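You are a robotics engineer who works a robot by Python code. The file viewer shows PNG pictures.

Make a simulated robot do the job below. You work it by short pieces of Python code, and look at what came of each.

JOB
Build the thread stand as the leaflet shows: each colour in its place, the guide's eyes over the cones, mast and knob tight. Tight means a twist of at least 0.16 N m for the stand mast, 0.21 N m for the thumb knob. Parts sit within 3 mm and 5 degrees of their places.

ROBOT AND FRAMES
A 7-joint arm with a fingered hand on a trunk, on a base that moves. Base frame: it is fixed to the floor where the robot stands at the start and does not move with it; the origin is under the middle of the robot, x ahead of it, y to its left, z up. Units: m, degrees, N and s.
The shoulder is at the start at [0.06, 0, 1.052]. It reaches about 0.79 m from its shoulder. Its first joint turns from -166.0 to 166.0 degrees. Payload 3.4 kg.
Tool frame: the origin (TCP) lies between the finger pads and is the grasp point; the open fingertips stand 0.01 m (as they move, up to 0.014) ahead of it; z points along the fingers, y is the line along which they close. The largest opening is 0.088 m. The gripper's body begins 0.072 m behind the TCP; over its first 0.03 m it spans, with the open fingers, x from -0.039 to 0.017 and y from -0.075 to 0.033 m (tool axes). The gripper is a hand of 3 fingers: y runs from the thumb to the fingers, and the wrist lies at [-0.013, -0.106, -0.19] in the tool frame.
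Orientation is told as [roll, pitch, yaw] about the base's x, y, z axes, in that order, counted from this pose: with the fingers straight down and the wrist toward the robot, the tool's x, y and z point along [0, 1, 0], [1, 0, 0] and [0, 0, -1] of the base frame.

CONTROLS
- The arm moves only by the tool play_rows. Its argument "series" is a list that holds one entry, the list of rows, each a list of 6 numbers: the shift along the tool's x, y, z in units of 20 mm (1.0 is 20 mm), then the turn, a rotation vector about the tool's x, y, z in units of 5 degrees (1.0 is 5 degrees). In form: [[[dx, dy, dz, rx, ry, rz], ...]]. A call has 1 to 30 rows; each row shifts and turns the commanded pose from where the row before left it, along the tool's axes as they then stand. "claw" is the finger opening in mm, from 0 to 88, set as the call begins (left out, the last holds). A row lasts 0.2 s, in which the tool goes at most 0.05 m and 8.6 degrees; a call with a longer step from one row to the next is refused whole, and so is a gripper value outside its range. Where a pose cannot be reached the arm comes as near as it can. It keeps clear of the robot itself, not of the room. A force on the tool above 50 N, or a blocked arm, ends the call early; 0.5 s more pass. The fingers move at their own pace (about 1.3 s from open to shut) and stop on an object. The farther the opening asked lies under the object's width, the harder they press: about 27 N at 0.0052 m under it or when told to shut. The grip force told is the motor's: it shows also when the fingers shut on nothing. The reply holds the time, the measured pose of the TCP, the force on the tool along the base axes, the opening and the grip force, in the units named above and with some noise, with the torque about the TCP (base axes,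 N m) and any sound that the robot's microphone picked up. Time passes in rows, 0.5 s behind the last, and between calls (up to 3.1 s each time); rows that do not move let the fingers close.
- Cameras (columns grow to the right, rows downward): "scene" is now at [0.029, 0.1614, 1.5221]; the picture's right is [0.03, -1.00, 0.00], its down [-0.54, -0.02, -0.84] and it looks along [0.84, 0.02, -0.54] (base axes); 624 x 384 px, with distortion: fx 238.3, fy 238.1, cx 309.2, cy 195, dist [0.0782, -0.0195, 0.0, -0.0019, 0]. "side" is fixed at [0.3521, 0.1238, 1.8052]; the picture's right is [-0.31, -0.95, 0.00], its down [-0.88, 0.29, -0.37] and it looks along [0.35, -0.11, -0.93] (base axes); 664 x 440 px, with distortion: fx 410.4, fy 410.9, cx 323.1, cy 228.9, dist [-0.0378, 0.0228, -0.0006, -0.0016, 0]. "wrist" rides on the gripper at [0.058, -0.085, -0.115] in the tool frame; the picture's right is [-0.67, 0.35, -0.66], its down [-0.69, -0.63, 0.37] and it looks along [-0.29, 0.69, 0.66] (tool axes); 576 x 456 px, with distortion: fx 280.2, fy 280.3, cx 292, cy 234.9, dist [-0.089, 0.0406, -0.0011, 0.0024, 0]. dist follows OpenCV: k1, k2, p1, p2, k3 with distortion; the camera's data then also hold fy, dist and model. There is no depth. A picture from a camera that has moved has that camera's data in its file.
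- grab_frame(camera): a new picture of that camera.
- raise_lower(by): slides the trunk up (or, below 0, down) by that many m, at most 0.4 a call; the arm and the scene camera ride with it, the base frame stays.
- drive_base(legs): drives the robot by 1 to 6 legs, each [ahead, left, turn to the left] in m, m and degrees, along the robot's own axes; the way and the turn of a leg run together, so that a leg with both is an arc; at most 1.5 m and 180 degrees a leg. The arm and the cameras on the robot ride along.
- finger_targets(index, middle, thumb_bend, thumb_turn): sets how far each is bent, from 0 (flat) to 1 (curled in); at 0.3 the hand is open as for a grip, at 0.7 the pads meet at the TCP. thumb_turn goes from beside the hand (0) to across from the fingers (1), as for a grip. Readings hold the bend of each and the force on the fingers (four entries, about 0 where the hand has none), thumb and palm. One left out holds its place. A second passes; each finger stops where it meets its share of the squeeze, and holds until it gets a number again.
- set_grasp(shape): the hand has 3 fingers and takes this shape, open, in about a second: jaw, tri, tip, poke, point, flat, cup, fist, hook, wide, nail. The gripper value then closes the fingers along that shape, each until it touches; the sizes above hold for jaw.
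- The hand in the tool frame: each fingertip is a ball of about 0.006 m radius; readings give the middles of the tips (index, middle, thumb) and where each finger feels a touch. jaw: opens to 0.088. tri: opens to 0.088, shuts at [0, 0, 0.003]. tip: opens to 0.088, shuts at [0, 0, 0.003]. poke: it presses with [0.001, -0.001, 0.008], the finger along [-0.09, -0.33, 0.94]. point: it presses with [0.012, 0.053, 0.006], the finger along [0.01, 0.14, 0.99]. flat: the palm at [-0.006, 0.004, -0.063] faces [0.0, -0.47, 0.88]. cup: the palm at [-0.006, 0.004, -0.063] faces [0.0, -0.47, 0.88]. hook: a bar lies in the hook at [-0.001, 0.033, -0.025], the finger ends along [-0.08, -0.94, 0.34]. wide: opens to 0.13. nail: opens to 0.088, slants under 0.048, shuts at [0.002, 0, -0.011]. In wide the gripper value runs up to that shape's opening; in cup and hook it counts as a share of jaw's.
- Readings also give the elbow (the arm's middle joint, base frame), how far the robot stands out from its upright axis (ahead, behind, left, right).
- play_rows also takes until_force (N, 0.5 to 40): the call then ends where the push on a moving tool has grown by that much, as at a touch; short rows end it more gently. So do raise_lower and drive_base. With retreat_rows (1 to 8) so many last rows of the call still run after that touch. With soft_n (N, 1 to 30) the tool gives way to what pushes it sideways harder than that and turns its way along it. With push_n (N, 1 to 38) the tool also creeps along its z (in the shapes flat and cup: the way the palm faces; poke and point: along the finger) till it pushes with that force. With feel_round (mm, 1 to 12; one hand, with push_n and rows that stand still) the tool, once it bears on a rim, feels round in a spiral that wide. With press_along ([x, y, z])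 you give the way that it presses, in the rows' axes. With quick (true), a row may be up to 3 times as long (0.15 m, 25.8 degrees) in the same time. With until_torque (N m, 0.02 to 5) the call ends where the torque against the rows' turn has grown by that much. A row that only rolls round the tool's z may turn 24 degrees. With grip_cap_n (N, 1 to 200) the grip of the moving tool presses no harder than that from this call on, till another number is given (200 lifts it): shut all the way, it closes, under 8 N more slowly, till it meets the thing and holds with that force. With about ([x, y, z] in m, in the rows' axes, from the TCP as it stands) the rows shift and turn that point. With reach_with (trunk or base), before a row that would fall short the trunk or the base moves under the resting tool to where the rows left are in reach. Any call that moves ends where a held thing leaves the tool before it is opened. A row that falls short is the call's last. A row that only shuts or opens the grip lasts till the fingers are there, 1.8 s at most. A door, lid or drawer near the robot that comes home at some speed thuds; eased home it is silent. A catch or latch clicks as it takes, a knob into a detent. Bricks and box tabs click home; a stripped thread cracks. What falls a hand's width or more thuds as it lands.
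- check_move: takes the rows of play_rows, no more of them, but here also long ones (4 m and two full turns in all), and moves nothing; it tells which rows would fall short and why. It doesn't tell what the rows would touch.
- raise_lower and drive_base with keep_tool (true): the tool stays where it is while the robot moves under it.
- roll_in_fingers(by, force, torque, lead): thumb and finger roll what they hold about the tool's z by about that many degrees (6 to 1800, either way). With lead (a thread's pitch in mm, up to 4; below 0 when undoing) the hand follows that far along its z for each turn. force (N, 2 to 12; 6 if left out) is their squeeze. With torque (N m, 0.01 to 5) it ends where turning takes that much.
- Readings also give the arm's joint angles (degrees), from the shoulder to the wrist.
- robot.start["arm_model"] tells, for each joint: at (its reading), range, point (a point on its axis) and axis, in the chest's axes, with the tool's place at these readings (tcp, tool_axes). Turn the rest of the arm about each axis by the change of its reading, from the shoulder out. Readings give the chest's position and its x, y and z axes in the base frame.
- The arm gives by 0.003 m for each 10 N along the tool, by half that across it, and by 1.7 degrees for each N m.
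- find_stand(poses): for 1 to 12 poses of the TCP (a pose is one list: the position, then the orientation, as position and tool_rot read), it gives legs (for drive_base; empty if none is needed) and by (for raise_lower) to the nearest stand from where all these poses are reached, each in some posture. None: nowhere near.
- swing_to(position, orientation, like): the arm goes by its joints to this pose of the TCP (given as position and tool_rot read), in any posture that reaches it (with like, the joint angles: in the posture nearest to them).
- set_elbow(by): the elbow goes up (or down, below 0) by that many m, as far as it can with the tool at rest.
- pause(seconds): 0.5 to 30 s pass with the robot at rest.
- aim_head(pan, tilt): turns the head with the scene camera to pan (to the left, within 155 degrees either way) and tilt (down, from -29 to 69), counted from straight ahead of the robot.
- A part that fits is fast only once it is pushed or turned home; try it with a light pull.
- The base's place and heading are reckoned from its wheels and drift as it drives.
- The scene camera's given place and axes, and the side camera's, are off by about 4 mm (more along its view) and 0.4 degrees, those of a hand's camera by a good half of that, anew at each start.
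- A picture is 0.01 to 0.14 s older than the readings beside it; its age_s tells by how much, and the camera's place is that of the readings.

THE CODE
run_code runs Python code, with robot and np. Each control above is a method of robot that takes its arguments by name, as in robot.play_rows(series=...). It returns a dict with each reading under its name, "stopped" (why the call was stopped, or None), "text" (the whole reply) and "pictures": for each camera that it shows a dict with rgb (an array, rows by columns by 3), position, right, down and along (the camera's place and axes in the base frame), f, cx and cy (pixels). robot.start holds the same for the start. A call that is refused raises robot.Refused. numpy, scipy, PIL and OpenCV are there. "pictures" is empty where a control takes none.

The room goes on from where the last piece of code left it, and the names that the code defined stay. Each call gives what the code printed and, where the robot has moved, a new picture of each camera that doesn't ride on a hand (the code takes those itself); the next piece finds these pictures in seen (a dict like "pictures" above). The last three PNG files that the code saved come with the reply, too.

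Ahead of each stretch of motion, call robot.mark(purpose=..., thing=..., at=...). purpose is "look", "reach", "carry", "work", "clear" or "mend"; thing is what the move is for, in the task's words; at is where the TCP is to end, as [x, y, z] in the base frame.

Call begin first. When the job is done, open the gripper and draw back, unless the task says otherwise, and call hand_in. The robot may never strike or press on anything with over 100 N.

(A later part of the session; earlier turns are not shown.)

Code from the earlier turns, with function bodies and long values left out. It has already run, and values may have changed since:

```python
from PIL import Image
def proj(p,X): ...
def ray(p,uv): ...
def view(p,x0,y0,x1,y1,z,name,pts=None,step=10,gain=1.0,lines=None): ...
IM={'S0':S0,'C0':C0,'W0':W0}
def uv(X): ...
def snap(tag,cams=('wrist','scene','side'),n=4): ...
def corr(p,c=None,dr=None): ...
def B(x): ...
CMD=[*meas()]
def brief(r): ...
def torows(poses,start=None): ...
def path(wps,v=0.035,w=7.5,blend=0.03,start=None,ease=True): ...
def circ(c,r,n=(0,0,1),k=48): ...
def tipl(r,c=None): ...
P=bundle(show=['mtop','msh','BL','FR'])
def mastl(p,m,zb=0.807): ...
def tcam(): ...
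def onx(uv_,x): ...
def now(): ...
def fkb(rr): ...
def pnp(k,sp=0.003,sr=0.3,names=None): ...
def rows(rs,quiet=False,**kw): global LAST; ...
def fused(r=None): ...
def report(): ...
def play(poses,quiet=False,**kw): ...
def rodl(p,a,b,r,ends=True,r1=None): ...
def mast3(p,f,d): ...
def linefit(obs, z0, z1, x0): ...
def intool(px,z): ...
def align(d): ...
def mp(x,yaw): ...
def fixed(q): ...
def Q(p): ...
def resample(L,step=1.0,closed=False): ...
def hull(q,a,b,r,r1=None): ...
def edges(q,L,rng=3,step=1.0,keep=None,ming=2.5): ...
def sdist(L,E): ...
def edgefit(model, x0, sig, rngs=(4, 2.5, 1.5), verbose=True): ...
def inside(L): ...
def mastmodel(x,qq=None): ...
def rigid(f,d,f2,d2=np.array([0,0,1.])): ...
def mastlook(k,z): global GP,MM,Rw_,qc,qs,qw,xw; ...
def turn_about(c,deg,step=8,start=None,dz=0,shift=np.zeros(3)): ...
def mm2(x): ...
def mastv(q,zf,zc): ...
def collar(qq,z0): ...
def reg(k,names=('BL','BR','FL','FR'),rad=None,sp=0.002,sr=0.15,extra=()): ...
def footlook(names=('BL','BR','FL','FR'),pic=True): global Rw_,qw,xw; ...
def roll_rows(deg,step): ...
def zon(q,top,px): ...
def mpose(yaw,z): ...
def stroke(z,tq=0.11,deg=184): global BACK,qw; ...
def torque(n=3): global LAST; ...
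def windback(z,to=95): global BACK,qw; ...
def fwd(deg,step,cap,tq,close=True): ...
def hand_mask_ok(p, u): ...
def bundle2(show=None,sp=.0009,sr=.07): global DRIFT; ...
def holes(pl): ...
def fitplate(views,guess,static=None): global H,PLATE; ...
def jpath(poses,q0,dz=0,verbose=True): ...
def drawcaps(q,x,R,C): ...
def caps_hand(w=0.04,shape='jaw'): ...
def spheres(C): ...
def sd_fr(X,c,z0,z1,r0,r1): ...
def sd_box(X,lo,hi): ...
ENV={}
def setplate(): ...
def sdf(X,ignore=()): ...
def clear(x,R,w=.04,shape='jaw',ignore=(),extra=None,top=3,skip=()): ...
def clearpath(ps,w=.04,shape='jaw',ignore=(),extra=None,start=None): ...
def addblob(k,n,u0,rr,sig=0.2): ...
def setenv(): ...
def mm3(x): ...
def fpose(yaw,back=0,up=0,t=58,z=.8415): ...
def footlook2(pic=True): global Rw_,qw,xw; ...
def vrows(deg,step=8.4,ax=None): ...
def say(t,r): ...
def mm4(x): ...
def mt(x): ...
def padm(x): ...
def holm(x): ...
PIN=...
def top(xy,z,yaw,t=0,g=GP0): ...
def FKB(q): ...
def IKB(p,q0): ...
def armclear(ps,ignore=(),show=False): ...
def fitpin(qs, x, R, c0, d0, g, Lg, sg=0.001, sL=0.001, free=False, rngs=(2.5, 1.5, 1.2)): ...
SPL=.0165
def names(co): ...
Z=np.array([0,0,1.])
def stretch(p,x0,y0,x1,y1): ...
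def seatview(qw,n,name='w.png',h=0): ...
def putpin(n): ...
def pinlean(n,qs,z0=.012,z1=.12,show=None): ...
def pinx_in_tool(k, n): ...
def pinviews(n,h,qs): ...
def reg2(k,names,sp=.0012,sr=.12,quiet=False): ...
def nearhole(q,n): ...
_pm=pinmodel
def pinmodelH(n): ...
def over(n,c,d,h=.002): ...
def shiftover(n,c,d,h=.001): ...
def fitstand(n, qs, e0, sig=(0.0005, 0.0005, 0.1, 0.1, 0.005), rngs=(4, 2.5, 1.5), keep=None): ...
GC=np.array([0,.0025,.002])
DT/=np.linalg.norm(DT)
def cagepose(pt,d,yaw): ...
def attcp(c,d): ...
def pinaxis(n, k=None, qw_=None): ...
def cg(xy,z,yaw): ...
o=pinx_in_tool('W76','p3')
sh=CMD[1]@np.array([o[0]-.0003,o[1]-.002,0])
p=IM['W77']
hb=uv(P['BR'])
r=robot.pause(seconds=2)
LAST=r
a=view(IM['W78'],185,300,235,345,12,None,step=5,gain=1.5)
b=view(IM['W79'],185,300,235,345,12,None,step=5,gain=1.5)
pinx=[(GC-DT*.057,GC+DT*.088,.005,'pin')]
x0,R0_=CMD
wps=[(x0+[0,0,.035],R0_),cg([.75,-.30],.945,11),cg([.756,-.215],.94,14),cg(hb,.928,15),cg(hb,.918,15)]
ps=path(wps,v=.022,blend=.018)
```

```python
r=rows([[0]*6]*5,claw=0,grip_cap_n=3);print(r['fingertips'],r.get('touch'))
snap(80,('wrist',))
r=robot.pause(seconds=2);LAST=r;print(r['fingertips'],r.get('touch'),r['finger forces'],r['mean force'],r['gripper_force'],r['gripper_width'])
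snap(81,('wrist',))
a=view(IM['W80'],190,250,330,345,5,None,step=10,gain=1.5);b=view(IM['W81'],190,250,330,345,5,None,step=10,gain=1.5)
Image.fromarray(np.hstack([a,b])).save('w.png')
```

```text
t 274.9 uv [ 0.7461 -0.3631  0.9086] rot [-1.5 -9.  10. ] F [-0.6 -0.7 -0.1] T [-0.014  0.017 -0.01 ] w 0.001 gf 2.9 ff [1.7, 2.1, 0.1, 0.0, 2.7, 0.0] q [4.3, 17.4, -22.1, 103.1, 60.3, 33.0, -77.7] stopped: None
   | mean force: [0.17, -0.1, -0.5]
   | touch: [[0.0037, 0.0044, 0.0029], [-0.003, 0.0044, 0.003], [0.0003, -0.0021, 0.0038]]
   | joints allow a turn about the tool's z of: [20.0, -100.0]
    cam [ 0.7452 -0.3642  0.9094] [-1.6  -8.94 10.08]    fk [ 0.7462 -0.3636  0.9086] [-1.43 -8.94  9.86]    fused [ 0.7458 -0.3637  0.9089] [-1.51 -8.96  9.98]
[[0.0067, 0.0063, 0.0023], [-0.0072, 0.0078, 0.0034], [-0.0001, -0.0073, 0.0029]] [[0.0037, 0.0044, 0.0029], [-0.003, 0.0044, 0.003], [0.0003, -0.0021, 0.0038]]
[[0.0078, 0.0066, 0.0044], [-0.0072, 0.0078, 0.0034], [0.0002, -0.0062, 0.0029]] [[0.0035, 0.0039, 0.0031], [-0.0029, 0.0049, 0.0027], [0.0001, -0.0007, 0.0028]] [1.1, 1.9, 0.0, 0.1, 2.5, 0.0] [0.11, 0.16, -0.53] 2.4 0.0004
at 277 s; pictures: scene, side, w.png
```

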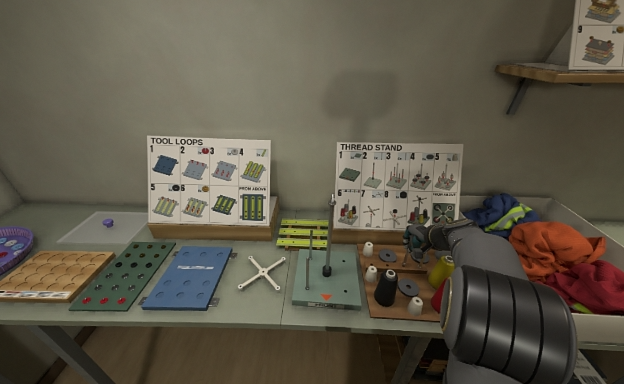

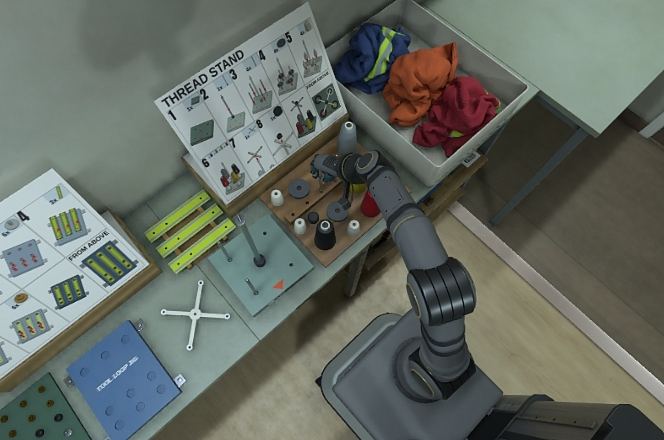

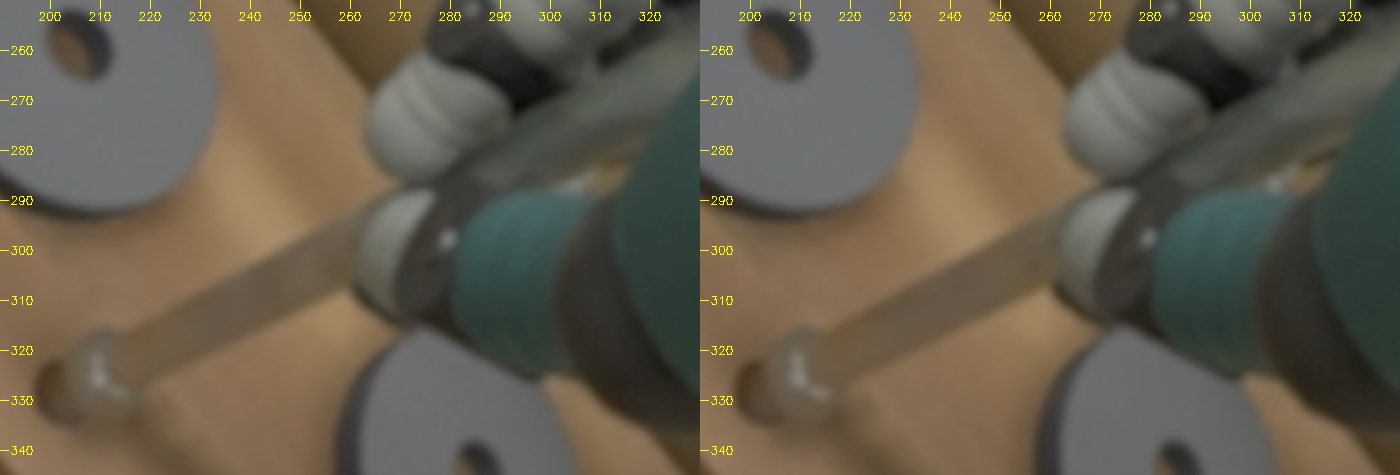

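```python
CMD[:]=fused()
x0,R0_=CMD
wps=[(x0+[0,0,.035],R0_),cg([.75,-.30],.945,11),cg([.756,-.215],.94,14),cg(hb,.93,15),cg(hb,.9205,15)]
ps=path(wps,v=.022,blend=.018)
r=play(ps);print(r['fingertips'],r.get('touch'))
snap(82)
q=corr(IM['W82'])
view(IM['W82'],0,0,576,456,2,'w2.png',step=50,gain=1.3,pts=proj(q,[P[n] for n in('FR','BR','FL','BL','hA','hB')]))
q=corr(IM['C82']);u=proj(q,P['BR'])[0]
view(IM['C82'],u[0]-45,u[1]-40,u[0]+45,u[1]+40,10,'c.png',step=10,gain=1.3,pts=proj(q,[P[n] for n in('FR','BR','FL','BL','hA','hB')]))
q=corr(IM['S82']);u=proj(q,P['BR'])[0]
view(IM['S82'],u[0]-45,u[1]-40,u[0]+45,u[1]+40,10,'s.png',step=10,gain=1.3,pts=proj(q,[P[n] for n in('FR','BR','FL','BL','hA','hB')]))
```

```text
t 279.8 uv [ 0.7526 -0.1751  0.9235] rot [-1.8 -8.8 15.1] F [-0.   0.4  0.5] T [-0.022 -0.001  0.02 ] w 0.0003 gf 3.0 ff [1.3, 2.0, 0.1, 0.0, 2.3, 0.0] q [-19.1, 11.3, -17.7, 107.5, 33.6, 19.0, -40.0] stopped: None
   | touch: [[0.0029, 0.004, 0.0024], [-0.0026, 0.0056, 0.0029], [-0.0005, -0.001, 0.0023]]
   | joints allow a turn about the tool's z of: [0.0, -120.0]
    cam [ 0.7538 -0.1759  0.923 ] [-2.   -8.82 15.17]    fk [ 0.7531 -0.1767  0.9227] [-1.83 -8.81 15.12]    fused [ 0.7532 -0.1759  0.9231] [-1.88 -8.81 15.13]
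    aim [ 0.7542 -0.1775  0.9221]
[[0.0078, 0.0066, 0.0044], [-0.0072, 0.0078, 0.0034], [0.0002, -0.0061, 0.0017]] [[0.0029, 0.004, 0.0024], [-0.0026, 0.0056, 0.0029], [-0.0005, -0.001, 0.0023]]
at 280 s; pictures: scene, side, w2.png, c.png, s.png
```

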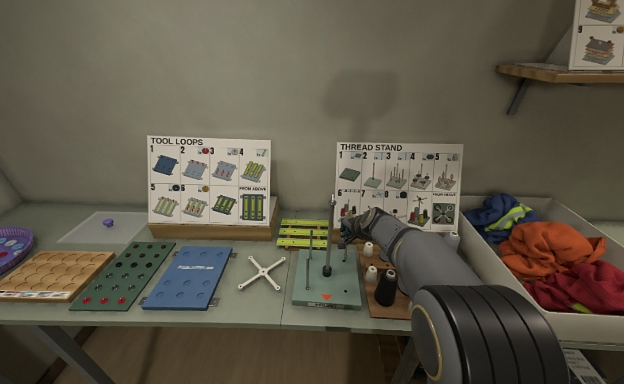

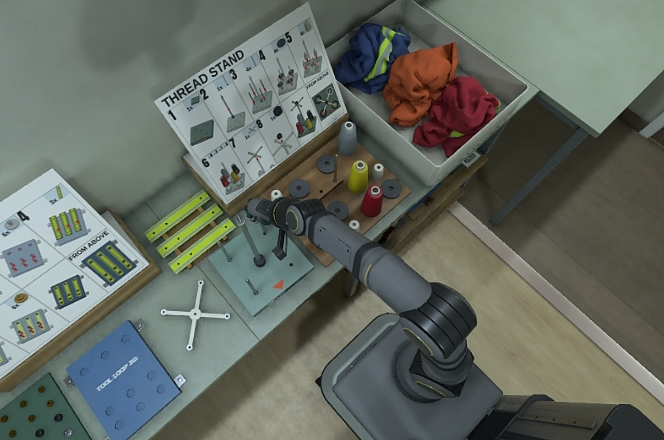

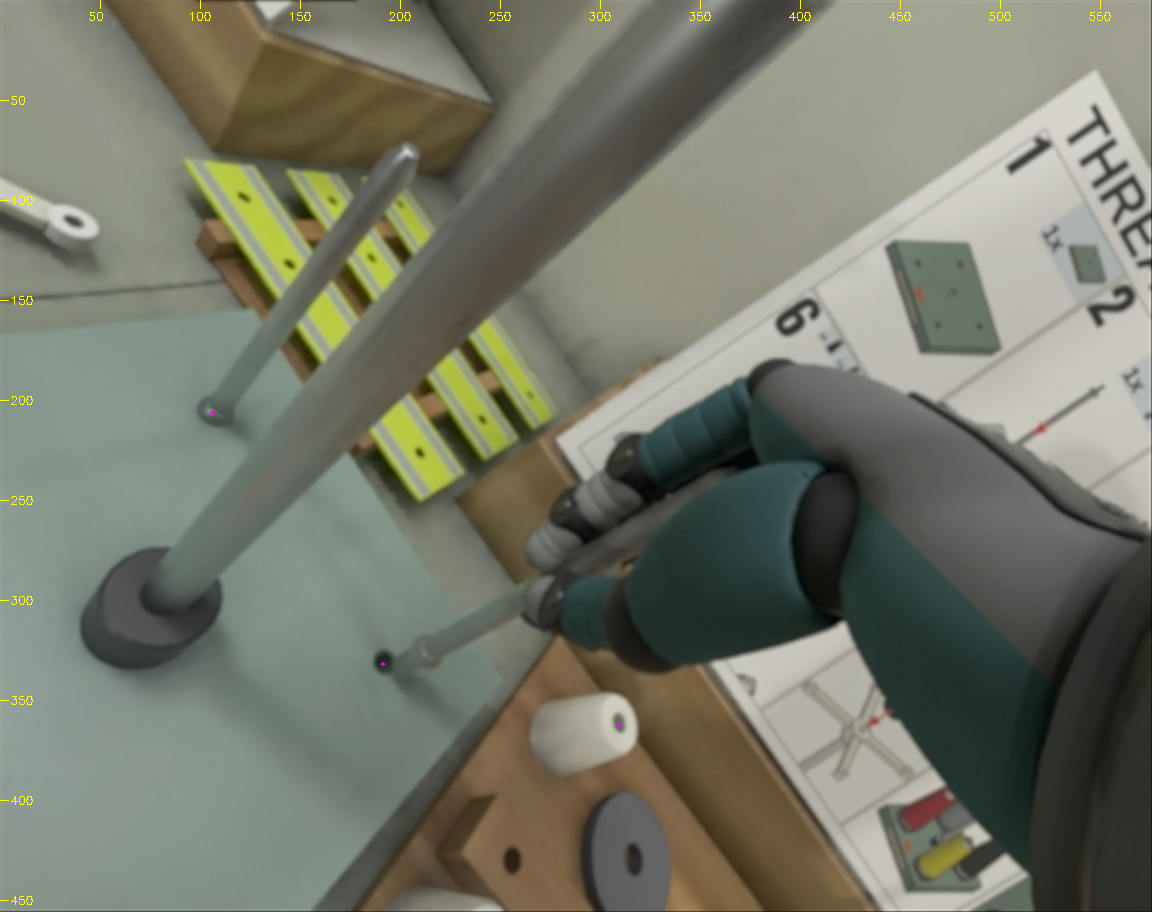

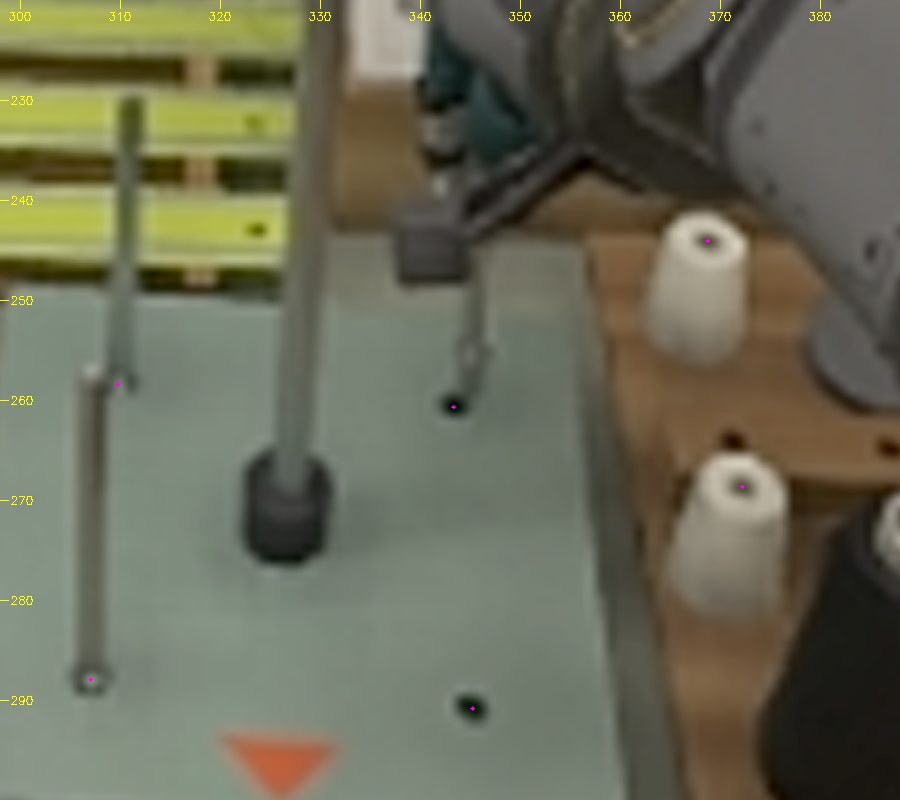

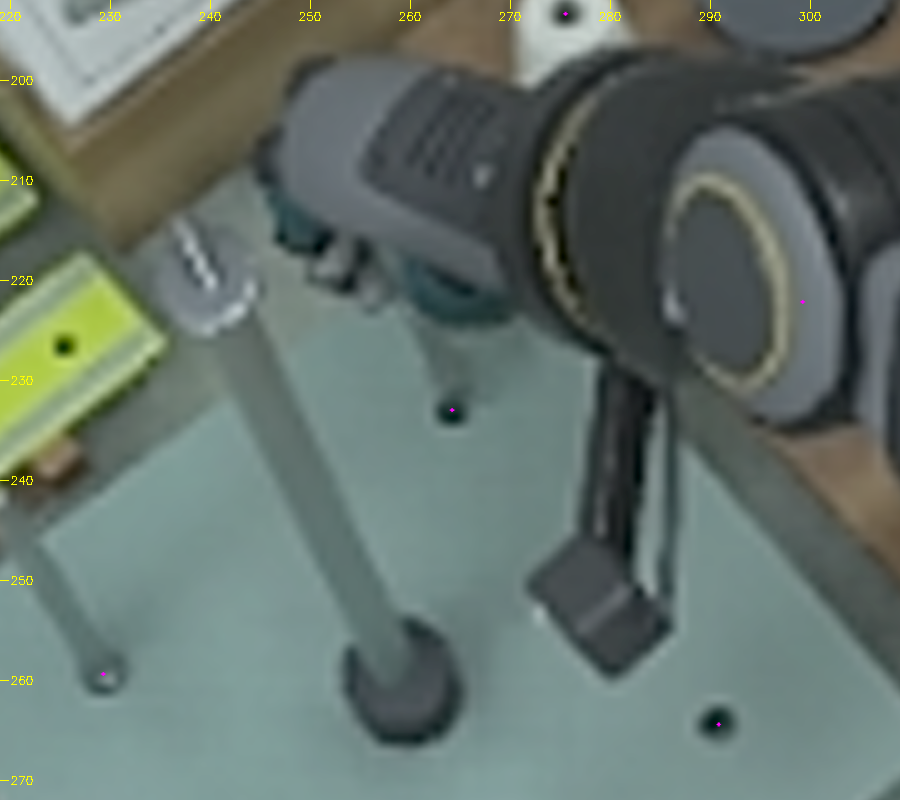

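```python
qw,xw,Rw_=reg2('W82',('BR','hA'));qc,_,_=reg2('C82',('BR','FR'));qs_,_,_=reg2('S82',('BR','FR'))
pinmodel=pinmodelH('BR')
g=np.array([0,.0027,.003]);G=xw+Rw_@g
def startc(px,L):
    d0=ray(qw,px);o=qw['position']-G;b=o@d0;t=-b+np.sqrt(b*b-o@o+L**2);c0=qw['position']+t*d0;d0=(G-c0)/np.linalg.norm(G-c0);return c0,d0
c0,d0=startc((212.5,326),.0700)
qs=[(qw,1,.05),(qc,1.5,.025)]
c,d,s=fitpin(qs,xw,Rw_,c0,d0,g,.0703,sg=.0007,sL=.0008,rngs=(3,2,1.5))
print('hole',uv(P['BR']))
pinviews('BR',(c,d),[qw,qc,qs_])
e=pinlean('BL',[(qw,1),(qc,1)],show='s.png')
```

```text
W82 shift mm [-1.3992  0.5314  0.5398] rot [-0.0107  0.0164 -0.0127] res [-0.4 -0.1  0.9  0.2]
  tool [ 0.7524 -0.1754  0.9235] [-2.0088 -8.8022 15.1559]
C82 shift mm [ 0.14   -0.0473 -0.3363] rot [0.0025 0.0607 0.0635] res [-1.6  1.5  1.4 -1.2]
  tool [ 0.3339 -0.067   1.326 ] [ 47.4961  -8.64   -18.5957]
S82 shift mm [-0.1327  0.0455 -0.0317] rot [0.0089 0.0313 0.0581] res [-0.9  0.7  0.9 -0.6]
  tool [ 0.3976 -0.0468  1.6538] [ 34.5483  24.5531 -64.6674]
collar [ 0.7562 -0.1792  0.85  ] tip [ 0.7564 -0.1801  0.8336] lean(work) deg [-0.64  3.2 ] spigot 0.0165 Lg 0.071 grip off [-0.5 -0.2 -0. ]
   in tool: tip [-0.0024 -0.0112  0.0894] dir [-0.022 -0.157  0.987]
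hole [ 0.7569 -0.1769  0.825 ]
BL lean deg [1.14 0.09] top off mm [2.5 0.4]
at 280 s; pictures: w.png, s.png
```

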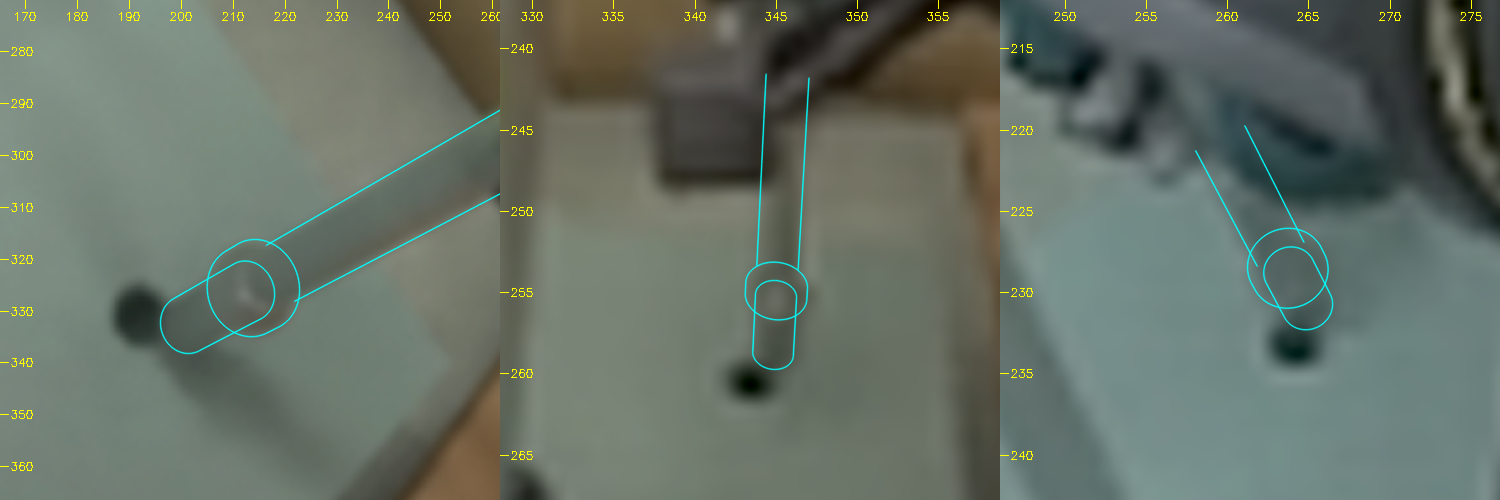

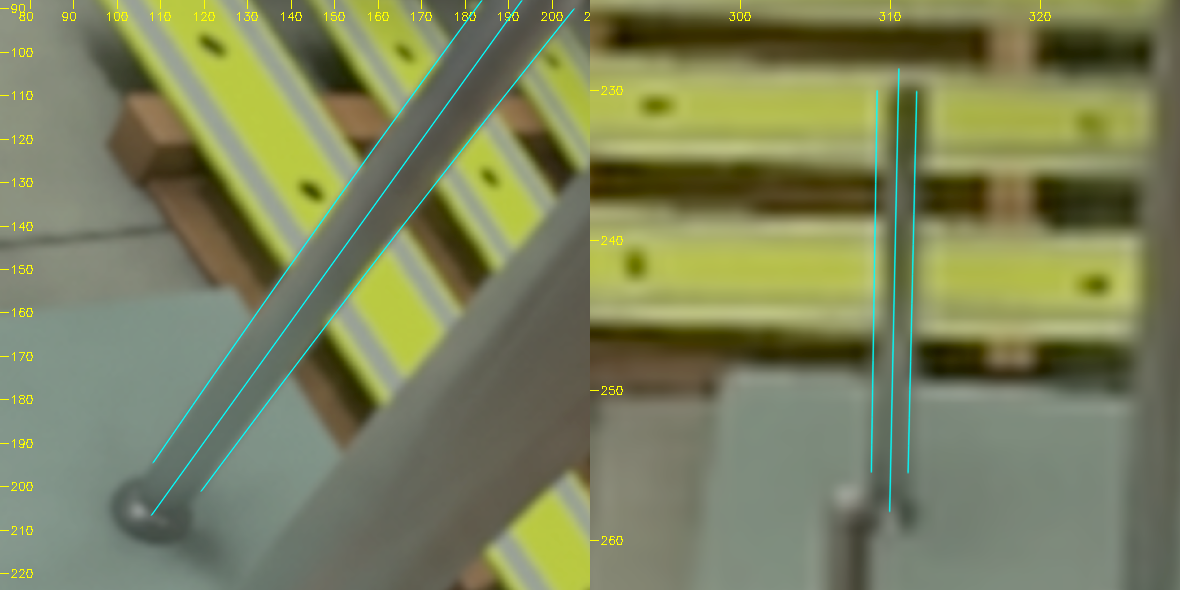

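```python
r=over('BR',c,d,.0038);print(r['fingertips'],r.get('touch'))
snap(83)
qw,xw,Rw_=reg2('W83',('hA',));qc,_,_=reg2('C83',('FR',));qs_,_,_=reg2('S83',('FR',))
qs=[(qw,1,.05),(qc,1.5,.025)]
c,d,s=fitpin(qs,xw,Rw_,P['BR']+[0,0,.004+SPL],Z,g,.071,sg=.0007,sL=.0006,rngs=(3,2,1.5))
print('hole',uv(P['BR']))
pinviews('BR',(c,d),[qw,qc,qs_])
u=proj(qw,P['BR'])[0]
view(stretch(qw,u[0]-15,u[1]-15,u[0]+30,u[1]+15),u[0]-15,u[1]-20,u[0]+35,u[1]+15,18,'w2.png',step=5,lines=[proj(qw,circ(P['BR'],.0045)),proj(qw,circ(c-d*SPL,.004))])
```

```text
t 280.7 uv [ 0.7549 -0.177   0.9178] rot [ 1.4 -9.3 14.6] F [ 0.1 -0.  -1. ] T [ 0.046 -0.021  0.02 ] w 0.0003 gf 3.2 ff [1.3, 2.1, 0.1, 0.0, 2.3, 0.1] q [-14.3, 12.4, -14.4, 107.0, 42.1, 20.4, -47.1] stopped: None
   | touch: [[0.0032, 0.0032, 0.0028], [-0.0037, 0.0053, 0.0028], [0.0002, -0.0006, 0.0029]]
   | joints allow a turn about the tool's z of: [0.0, -110.0]
    cam [ 0.7543 -0.1777  0.9191] [ 1.34 -9.07 14.71]    fk [ 0.7558 -0.1778  0.9186] [ 1.49 -9.13 14.62]    fused [ 0.755  -0.1775  0.9185] [ 1.41 -9.17 14.64]
    aim [ 0.7539 -0.1772  0.9189]
[[0.0078, 0.0066, 0.0044], [-0.0072, 0.0078, 0.0034], [0.0002, -0.0061, 0.0017]] [[0.0032, 0.0032, 0.0028], [-0.0037, 0.0053, 0.0028], [0.0002, -0.0006, 0.0029]]
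W83 shift mm [0.3486 0.332  0.1171] rot [ 0.0074 -0.0137  0.0168] res [ 0.  -0.1]
  tool [ 0.7547 -0.1774  0.9192] [ 1.3483 -9.0861 14.7276]
C83 shift mm [-0.0355 -0.0976 -0.0098] rot [-0.0102  0.0045 -0.0079] res [0. 0.]
  tool [ 0.3338 -0.0673  1.3265] [ 47.5036  -8.6975 -18.6662]
S83 shift mm [-0.1136 -0.0153 -0.0291] rot [-0.0019  0.0209 -0.0035] res [0. 0.]
  tool [ 0.3976 -0.0469  1.6538] [ 34.5535  24.5389 -64.7267]
collar [ 0.7584 -0.1778  0.8455] tip [ 0.7586 -0.1779  0.829 ] lean(work) deg [-0.62  0.6 ] spigot 0.0165 Lg 0.0712 grip off [-0.5 -0.2 -0. ]
   in tool: tip [-0.0036 -0.0107  0.0896] dir [-0.036 -0.15   0.988]
hole [ 0.7569 -0.1769  0.825 ]
at 281 s; pictures: scene, side, w.png, w2.png
```

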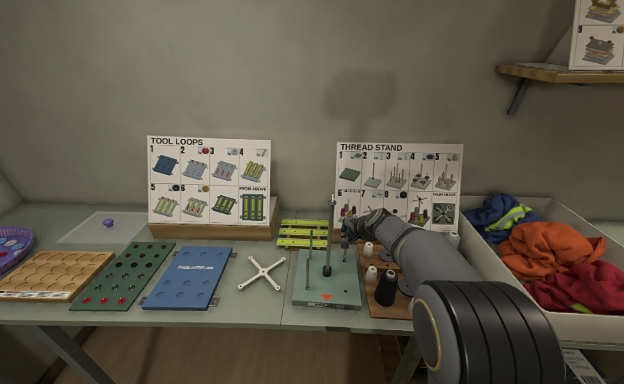

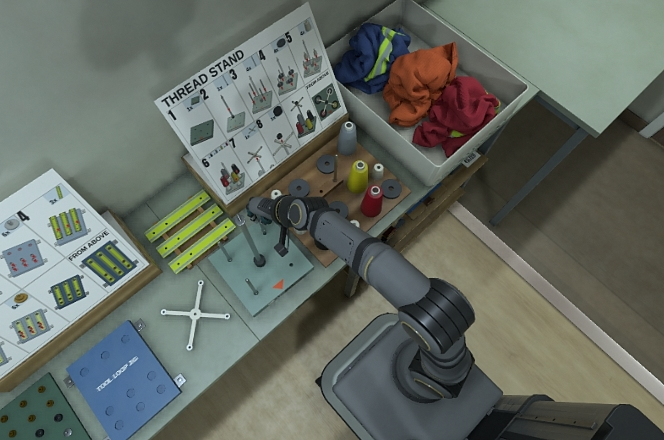

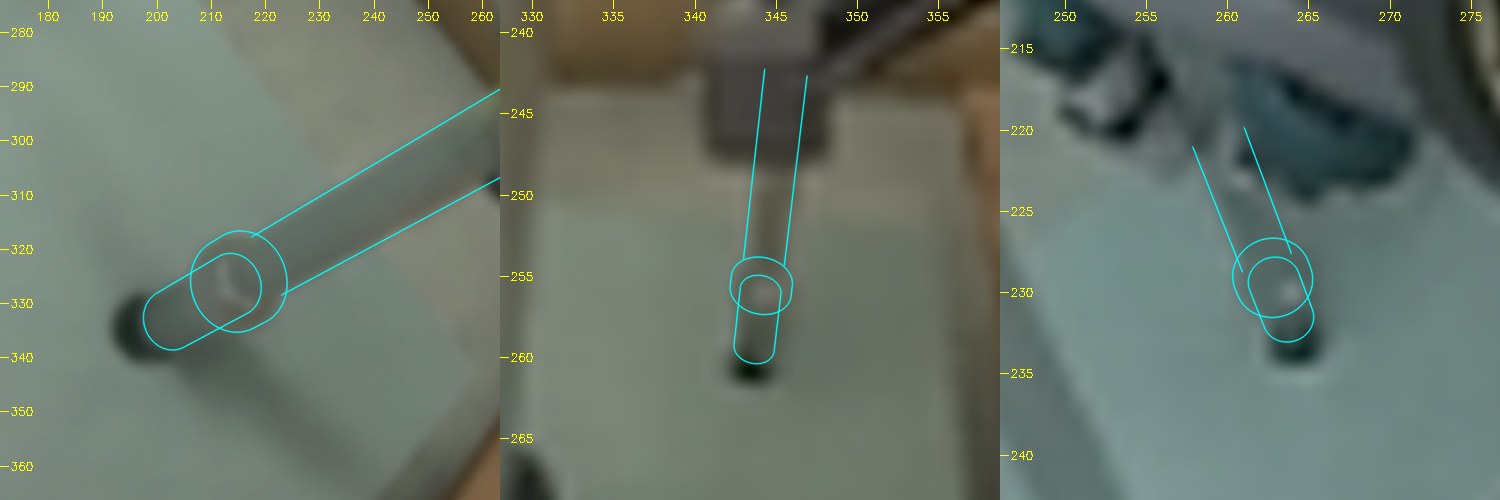

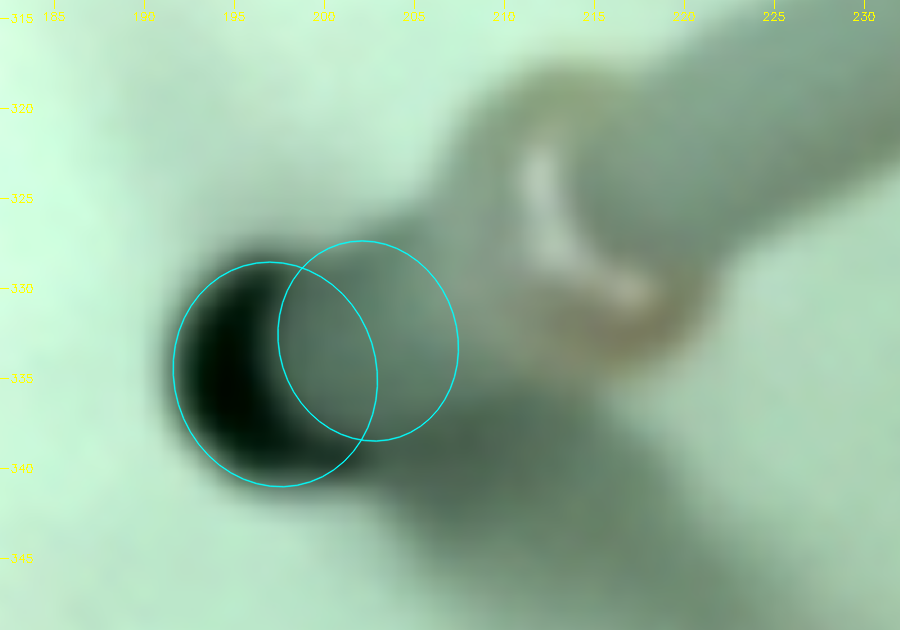

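```python
CMD[:]=xw,Rw_
x0=xw+B([-.0014,.0012,0])
r=play([(x0,Rw_),(x0,Rw_)]+[(x0-[0,0,dz],Rw_) for dz in(.002,.004,.006,.008)],until_force=3);print(r['fingertips'],r.get('touch'))
snap(84)
qw,xw,Rw_=reg2('W84',('hA',));qc,_,_=reg2('C84',('FR',));qs_,_,_=reg2('S84',('FR',))
qs=[(qw,1,.05),(qc,1.5,.025)]
c,d,s=fitpin(qs,xw,Rw_,P['BR']+[0,0,.013],Z,g,.071,sg=.0007,sL=.002,rngs=(3,2,1.5))
print('hole',uv(P['BR']))
pinviews('BR',(c,d),[qw,qc,qs_])
u=proj(qw,P['BR'])[0]
view(stretch(qw,u[0]-15,u[1]-15,u[0]+30,u[1]+15),u[0]-15,u[1]-20,u[0]+35,u[1]+15,18,'w2.png',step=5,lines=[proj(qw,circ(P['BR'],.0045)),proj(qw,circ(c-d*SPL,.004))])
```

```text
t 282.8 uv [ 0.7521 -0.1768  0.9107] rot [ 1.4 -9.3 14.6] F [-0.5  0.4  1. ] T [-0.004 -0.009  0.01 ] w 0.0005 gf 3.0 ff [1.6, 1.8, 0.0, 0.0, 2.6, 0.0] q [-13.3, 12.7, -13.2, 108.1, 44.2, 19.1, -49.4] stopped: stopped in row 6: the force on the tool changed by as much as was asked; the commanded pose now lies on the row's line, as far along as the tool got
   | touch: [[0.0035, 0.0038, 0.0019], [-0.0036, 0.0036, 0.003], [0.0001, -0.0005, 0.0029]]
   | joints allow a turn about the tool's z of: [0.0, -120.0]
   | stopped in row 6: the force on the tool changed by as much as was asked; the commanded pose now lies on the row's line, as far along as the tool got
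    cam [ 0.7539 -0.1764  0.9099] [ 1.43 -9.14 14.59]    fk [ 0.7543 -0.1775  0.911 ] [ 1.45 -9.17 14.57]    fused [ 0.7534 -0.1769  0.9105] [ 1.43 -9.2  14.58]
    aim [ 0.7533 -0.1762  0.9112]
[[0.0078, 0.0066, 0.0044], [-0.008, 0.007, 0.003], [0.0002, -0.0061, 0.0017]] [[0.0035, 0.0038, 0.0019], [-0.0036, 0.0036, 0.003], [0.0001, -0.0005, 0.0029]]
W84 shift mm [-0.0639 -0.7075  0.4525] rot [-0.029  -0.0116 -0.0222] res [0.2 0.1]
  tool [ 0.7538 -0.1772  0.9103] [ 1.3944 -9.1453 14.5755]
C84 shift mm [-0.0329 -0.0824 -0.0104] rot [-0.0086  0.0043 -0.0067] res [0. 0.]
  tool [ 0.3337 -0.0672  1.3264] [ 47.5064  -8.7033 -18.6647]
S84 shift mm [-0.1195 -0.0133 -0.031 ] rot [-0.0015  0.022  -0.0035] res [0. 0.]
  tool [ 0.3976 -0.0469  1.6538] [ 34.5526  24.5398 -64.7272]
collar [ 0.7583 -0.1775  0.8354] tip [ 0.7587 -0.1775  0.8189] lean(work) deg [-1.35  0.2 ] spigot 0.0165 Lg 0.0724 grip off [-0.8 -0.4 -0.1]
   in tool: tip [-0.0038 -0.0099  0.0909] dir [-0.033 -0.137  0.99 ]
hole [ 0.7569 -0.1769  0.825 ]
at 283 s; pictures: scene, side, w.png, w2.png
```

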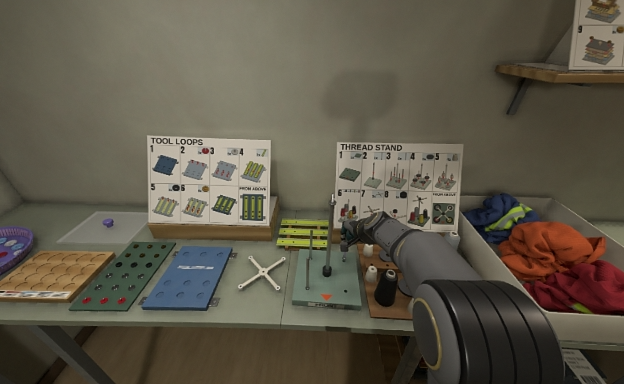

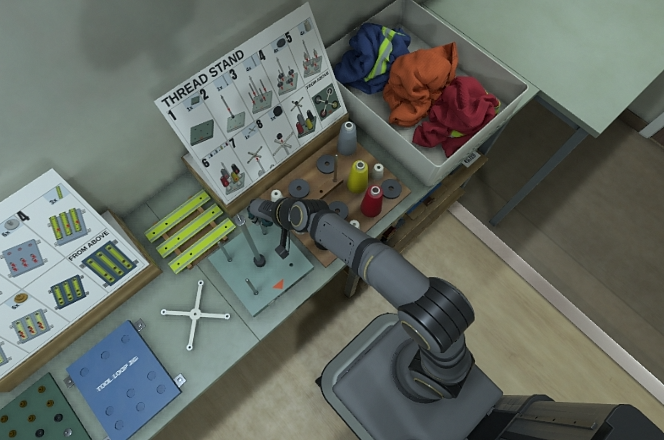

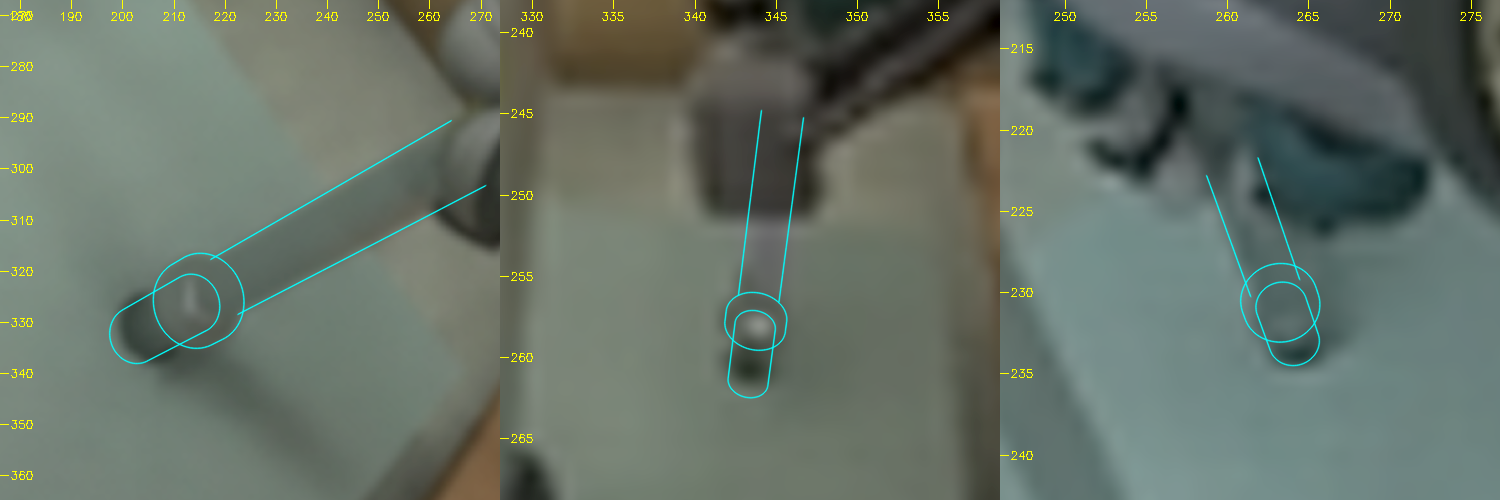

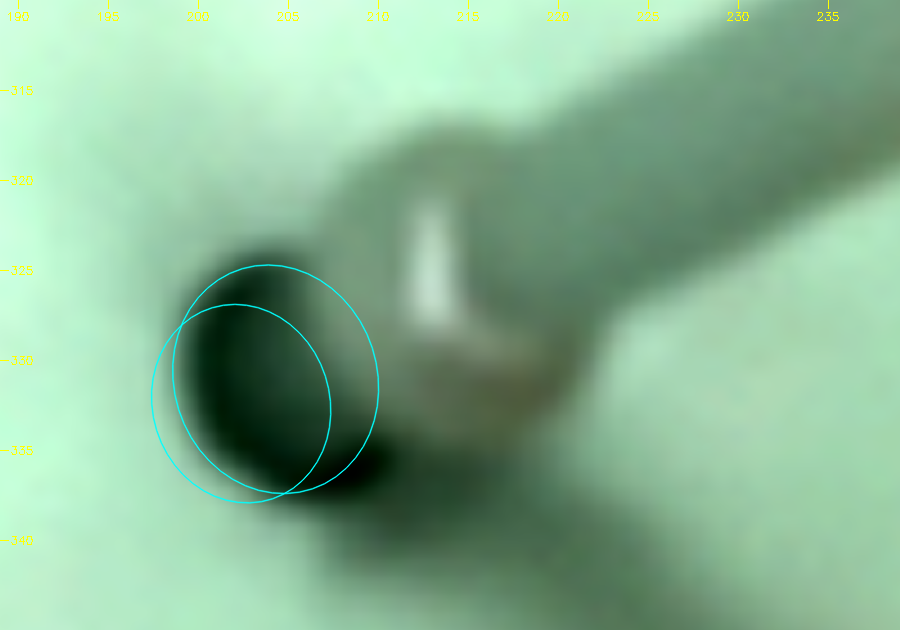

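```python
robot.mark(purpose='work',thing='third spool pin',at=[float(a) for a in xw-[0,0,.022]])
CMD[:]=xw,Rw_
x0=xw.copy()
r=play([(x0-[0,0,dz],Rw_) for dz in(.004,.008,.012,.015,.018)],until_force=9);print(r['fingertips'],r.get('touch'))
snap(85)
qw,xw,Rw_=reg2('W85',('hA',));qc,_,_=reg2('C85',('FR',));qs_,_,_=reg2('S85',('FR',))
dt_=pinaxis('BR')
c,d=fitstand('BR',[(qw,1,.04)],[0,0,0,0,.006],sig=(.0005,.0005,.012,.012,.006))
view(qw,180,230,360,360,6,'w.png',step=10,gain=1.5,lines=[m[1] for m in _pm([(qw,1,.127)],P['BR']+[0,0,c[2]-.825],Z)]+tipl(LAST))
```

```text
t 284.5 uv [ 0.7537 -0.1786  0.8963] rot [ 1.4 -9.5 14.5] F [0.3 0.2 5.8] T [-0.02  -0.068  0.01 ] w 0.001 gf 2.5 ff [3.5, 3.9, 0.1, 0.0, 2.3, 1.0] q [-10.4, 14.1, -10.3, 109.3, 49.6, 17.0, -55.3] stopped: None
   | touch: [[0.0025, 0.0042, 0.0033], [-0.0038, 0.0047, 0.0029], [-0.0005, -0.0007, 0.0036]]
   | joints allow a turn about the tool's z of: [0.0, -120.0]
    cam [ 0.7534 -0.1773  0.8956] [ 1.3  -9.27 14.57]    fk [ 0.7543 -0.1792  0.8958] [ 1.48 -9.27 14.43]    fused [ 0.7538 -0.1784  0.8959] [ 1.39 -9.35 14.5 ]
    aim [ 0.7538 -0.1772  0.8923]
[[0.0068, 0.005, 0.0023], [-0.008, 0.007, 0.003], [0.0002, -0.0061, 0.0017]] [[0.0025, 0.0042, 0.0033], [-0.0038, 0.0047, 0.0029], [-0.0005, -0.0007, 0.0036]]
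W85 shift mm [ 0.0393 -0.8227  0.706 ] rot [-0.0352 -0.0219 -0.0235] res [0.3 0.1]
  tool [ 0.7535 -0.1782  0.8964] [ 1.2567 -9.2806 14.5576]
C85 shift mm [-0.01   -0.0687  0.0037] rot [-0.0074  0.0008 -0.0053] res [0. 0.]
  tool [ 0.3332 -0.0673  1.3266] [ 47.5187  -8.729  -18.6658]
S85 shift mm [-0.1234 -0.0151 -0.0318] rot [-0.0018  0.0227 -0.0037] res [0. 0.]
  tool [ 0.3976 -0.0469  1.6538] [ 34.5518  24.5398 -64.7277]
cage centre [-0.0008  0.0028] lean [-0.17 -1.04]
BR lean [ 0.03 -1.02] collar h 4.6 off [ 0.  -0.2] top [ 0.757  -0.1794  0.9565] [16, 32, 31]
at 284 s; pictures: scene, side, w.png
```

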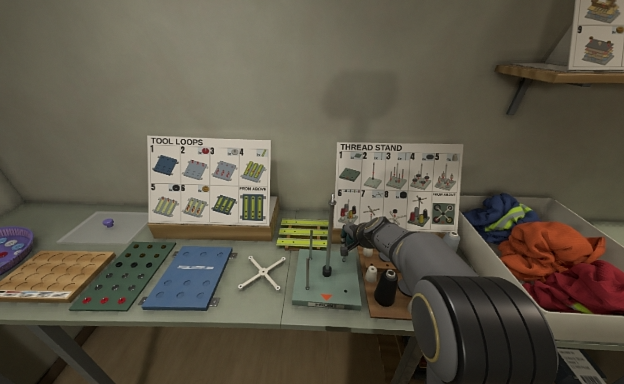

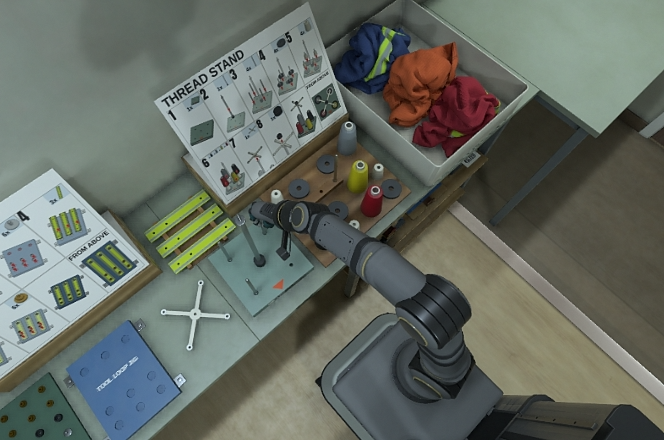

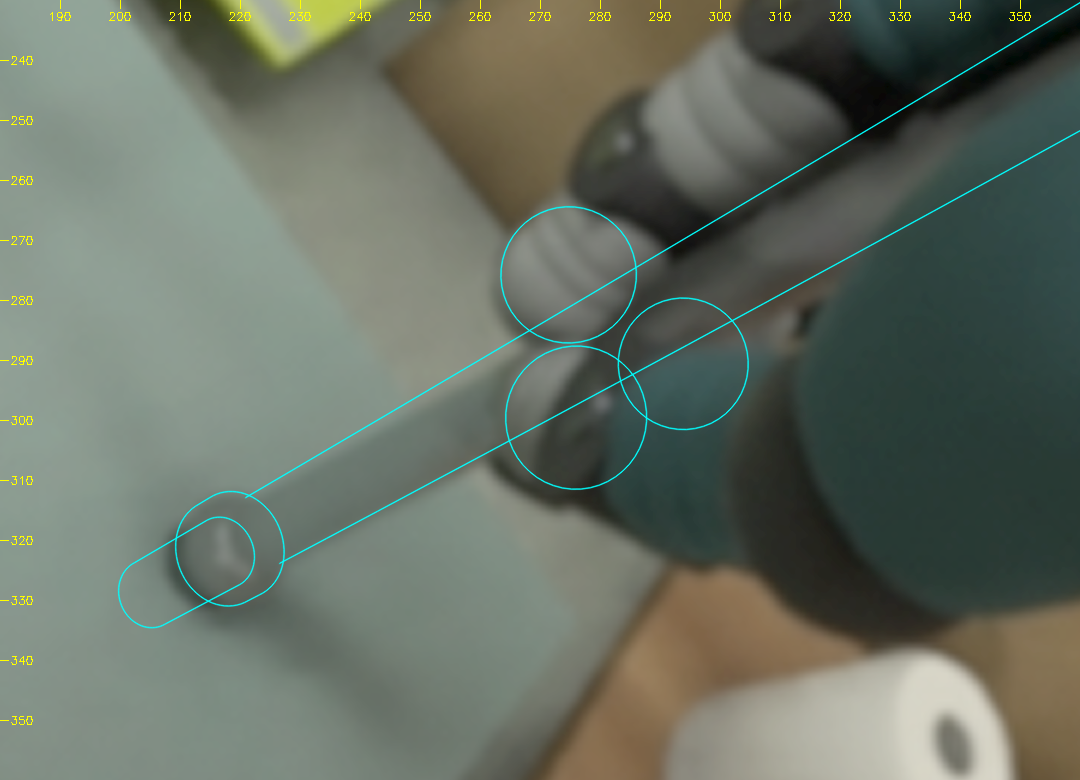

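```python
dd=B([-.002,-.0155,1]);dd/=np.linalg.norm(dd)
x0,R0_=rigid(P['BR'],dd,P['BR'])(xw,Rw_)
CMD[:]=xw,Rw_
r=play([(x0-[0,0,dz],R0_) for dz in(0,.002,.004,.006,.008,.010,.012,.013,.013)],until_force=13);print(r['fingertips'],r.get('touch'))
snap(86,('wrist',))
qw,xw,Rw_=reg2('W86',('hA',))
pinaxis('BR');seatview(qw,'BR')
if 'snap' in r['text']:
    x0,R0_=CMD
    r=play([(x0+[0,0,dz],R0_) for dz in(.003,.006,.009)]);print(r['fingertips'],r.get('touch'))
    snap(87,('wrist',));qw,xw,Rw_=reg2('W87',('hA',));seatview(qw,'BR','w2.png')
```

```text
t 286.4 uv [ 0.7525 -0.1758  0.8884] rot [ 0.4 -9.1 15. ] F [-0.9 -0.6 14.2] T [-0.091  0.041 -0.01 ] w 0.0002 gf 3.3 ff [4.9, 7.1, 0.1, 0.1, 3.6, 9.7] q [-10.2, 15.0, -9.4, 109.5, 50.0, 15.6, -56.5] stopped: None
   | touch: [[0.0026, 0.0037, 0.0035], [-0.0046, 0.0036, 0.004], [0.0005, -0.0007, 0.0034]]
   | joints allow a turn about the tool's z of: [0.0, -120.0]
   | heard: snap
    cam [ 0.7542 -0.1775  0.888 ] [ 0.29 -9.21 15.14]    fk [ 0.7547 -0.1774  0.8887] [ 0.46 -9.12 15.01]    fused [ 0.7538 -0.1769  0.8884] [ 0.38 -9.14 15.05]
    aim [ 0.7536 -0.1771  0.8834]
[[0.0068, 0.005, 0.0023], [-0.0076, 0.0064, 0.002], [0.0002, -0.0061, 0.0017]] [[0.0026, 0.0037, 0.0035], [-0.0046, 0.0036, 0.004], [0.0005, -0.0007, 0.0034]]
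W86 shift mm [ 0.0181  0.2124 -0.1622] rot [0.0084 0.0044 0.0066] res [-0.1 -0. ]
  tool [ 0.7543 -0.1773  0.8878] [ 0.2982 -9.2125 15.1434]
cage centre [-0.001   0.0027] lean [ 0.5  -0.54]
t 287.3 uv [ 0.7538 -0.1763  0.8889] rot [ 0.5 -9.  14.9] F [-0.7 -2.1  2.7] T [ 0.023 -0.021  0.01 ] w 0.0 gf 3.3 ff [4.5, 6.3, 0.0, 0.1, 2.9, 2.6] q [-10.9, 14.8, -10.1, 109.4, 48.7, 15.9, -55.0] stopped: None
   | touch: [[0.0028, 0.0035, 0.0028], [-0.004, 0.0046, 0.0043], [0.0006, -0.0005, 0.003]]
   | joints allow a turn about the tool's z of: [0.0, -120.0]
    cam [ 0.755  -0.1776  0.8891] [ 0.39 -8.94 14.93]    fk [ 0.7537 -0.1767  0.8884] [ 0.47 -8.88 14.91]    fused [ 0.7542 -0.1769  0.8888] [ 0.45 -8.94 14.91]
    aim [ 0.7538 -0.1769  0.8974]
[[0.0068, 0.005, 0.0023], [-0.0066, 0.007, 0.0027], [0.0002, -0.0061, 0.0017]] [[0.0028, 0.0035, 0.0028], [-0.004, 0.0046, 0.0043], [0.0006, -0.0005, 0.003]]
W87 shift mm [-0.0253  0.3413 -0.3255] rot [0.0149 0.0101 0.0095] res [-0.1 -0. ]
  tool [ 0.7549 -0.1772  0.8888] [ 0.4027 -8.9384 14.9346]
at 287 s; pictures: scene, side, w.png, w2.png
```

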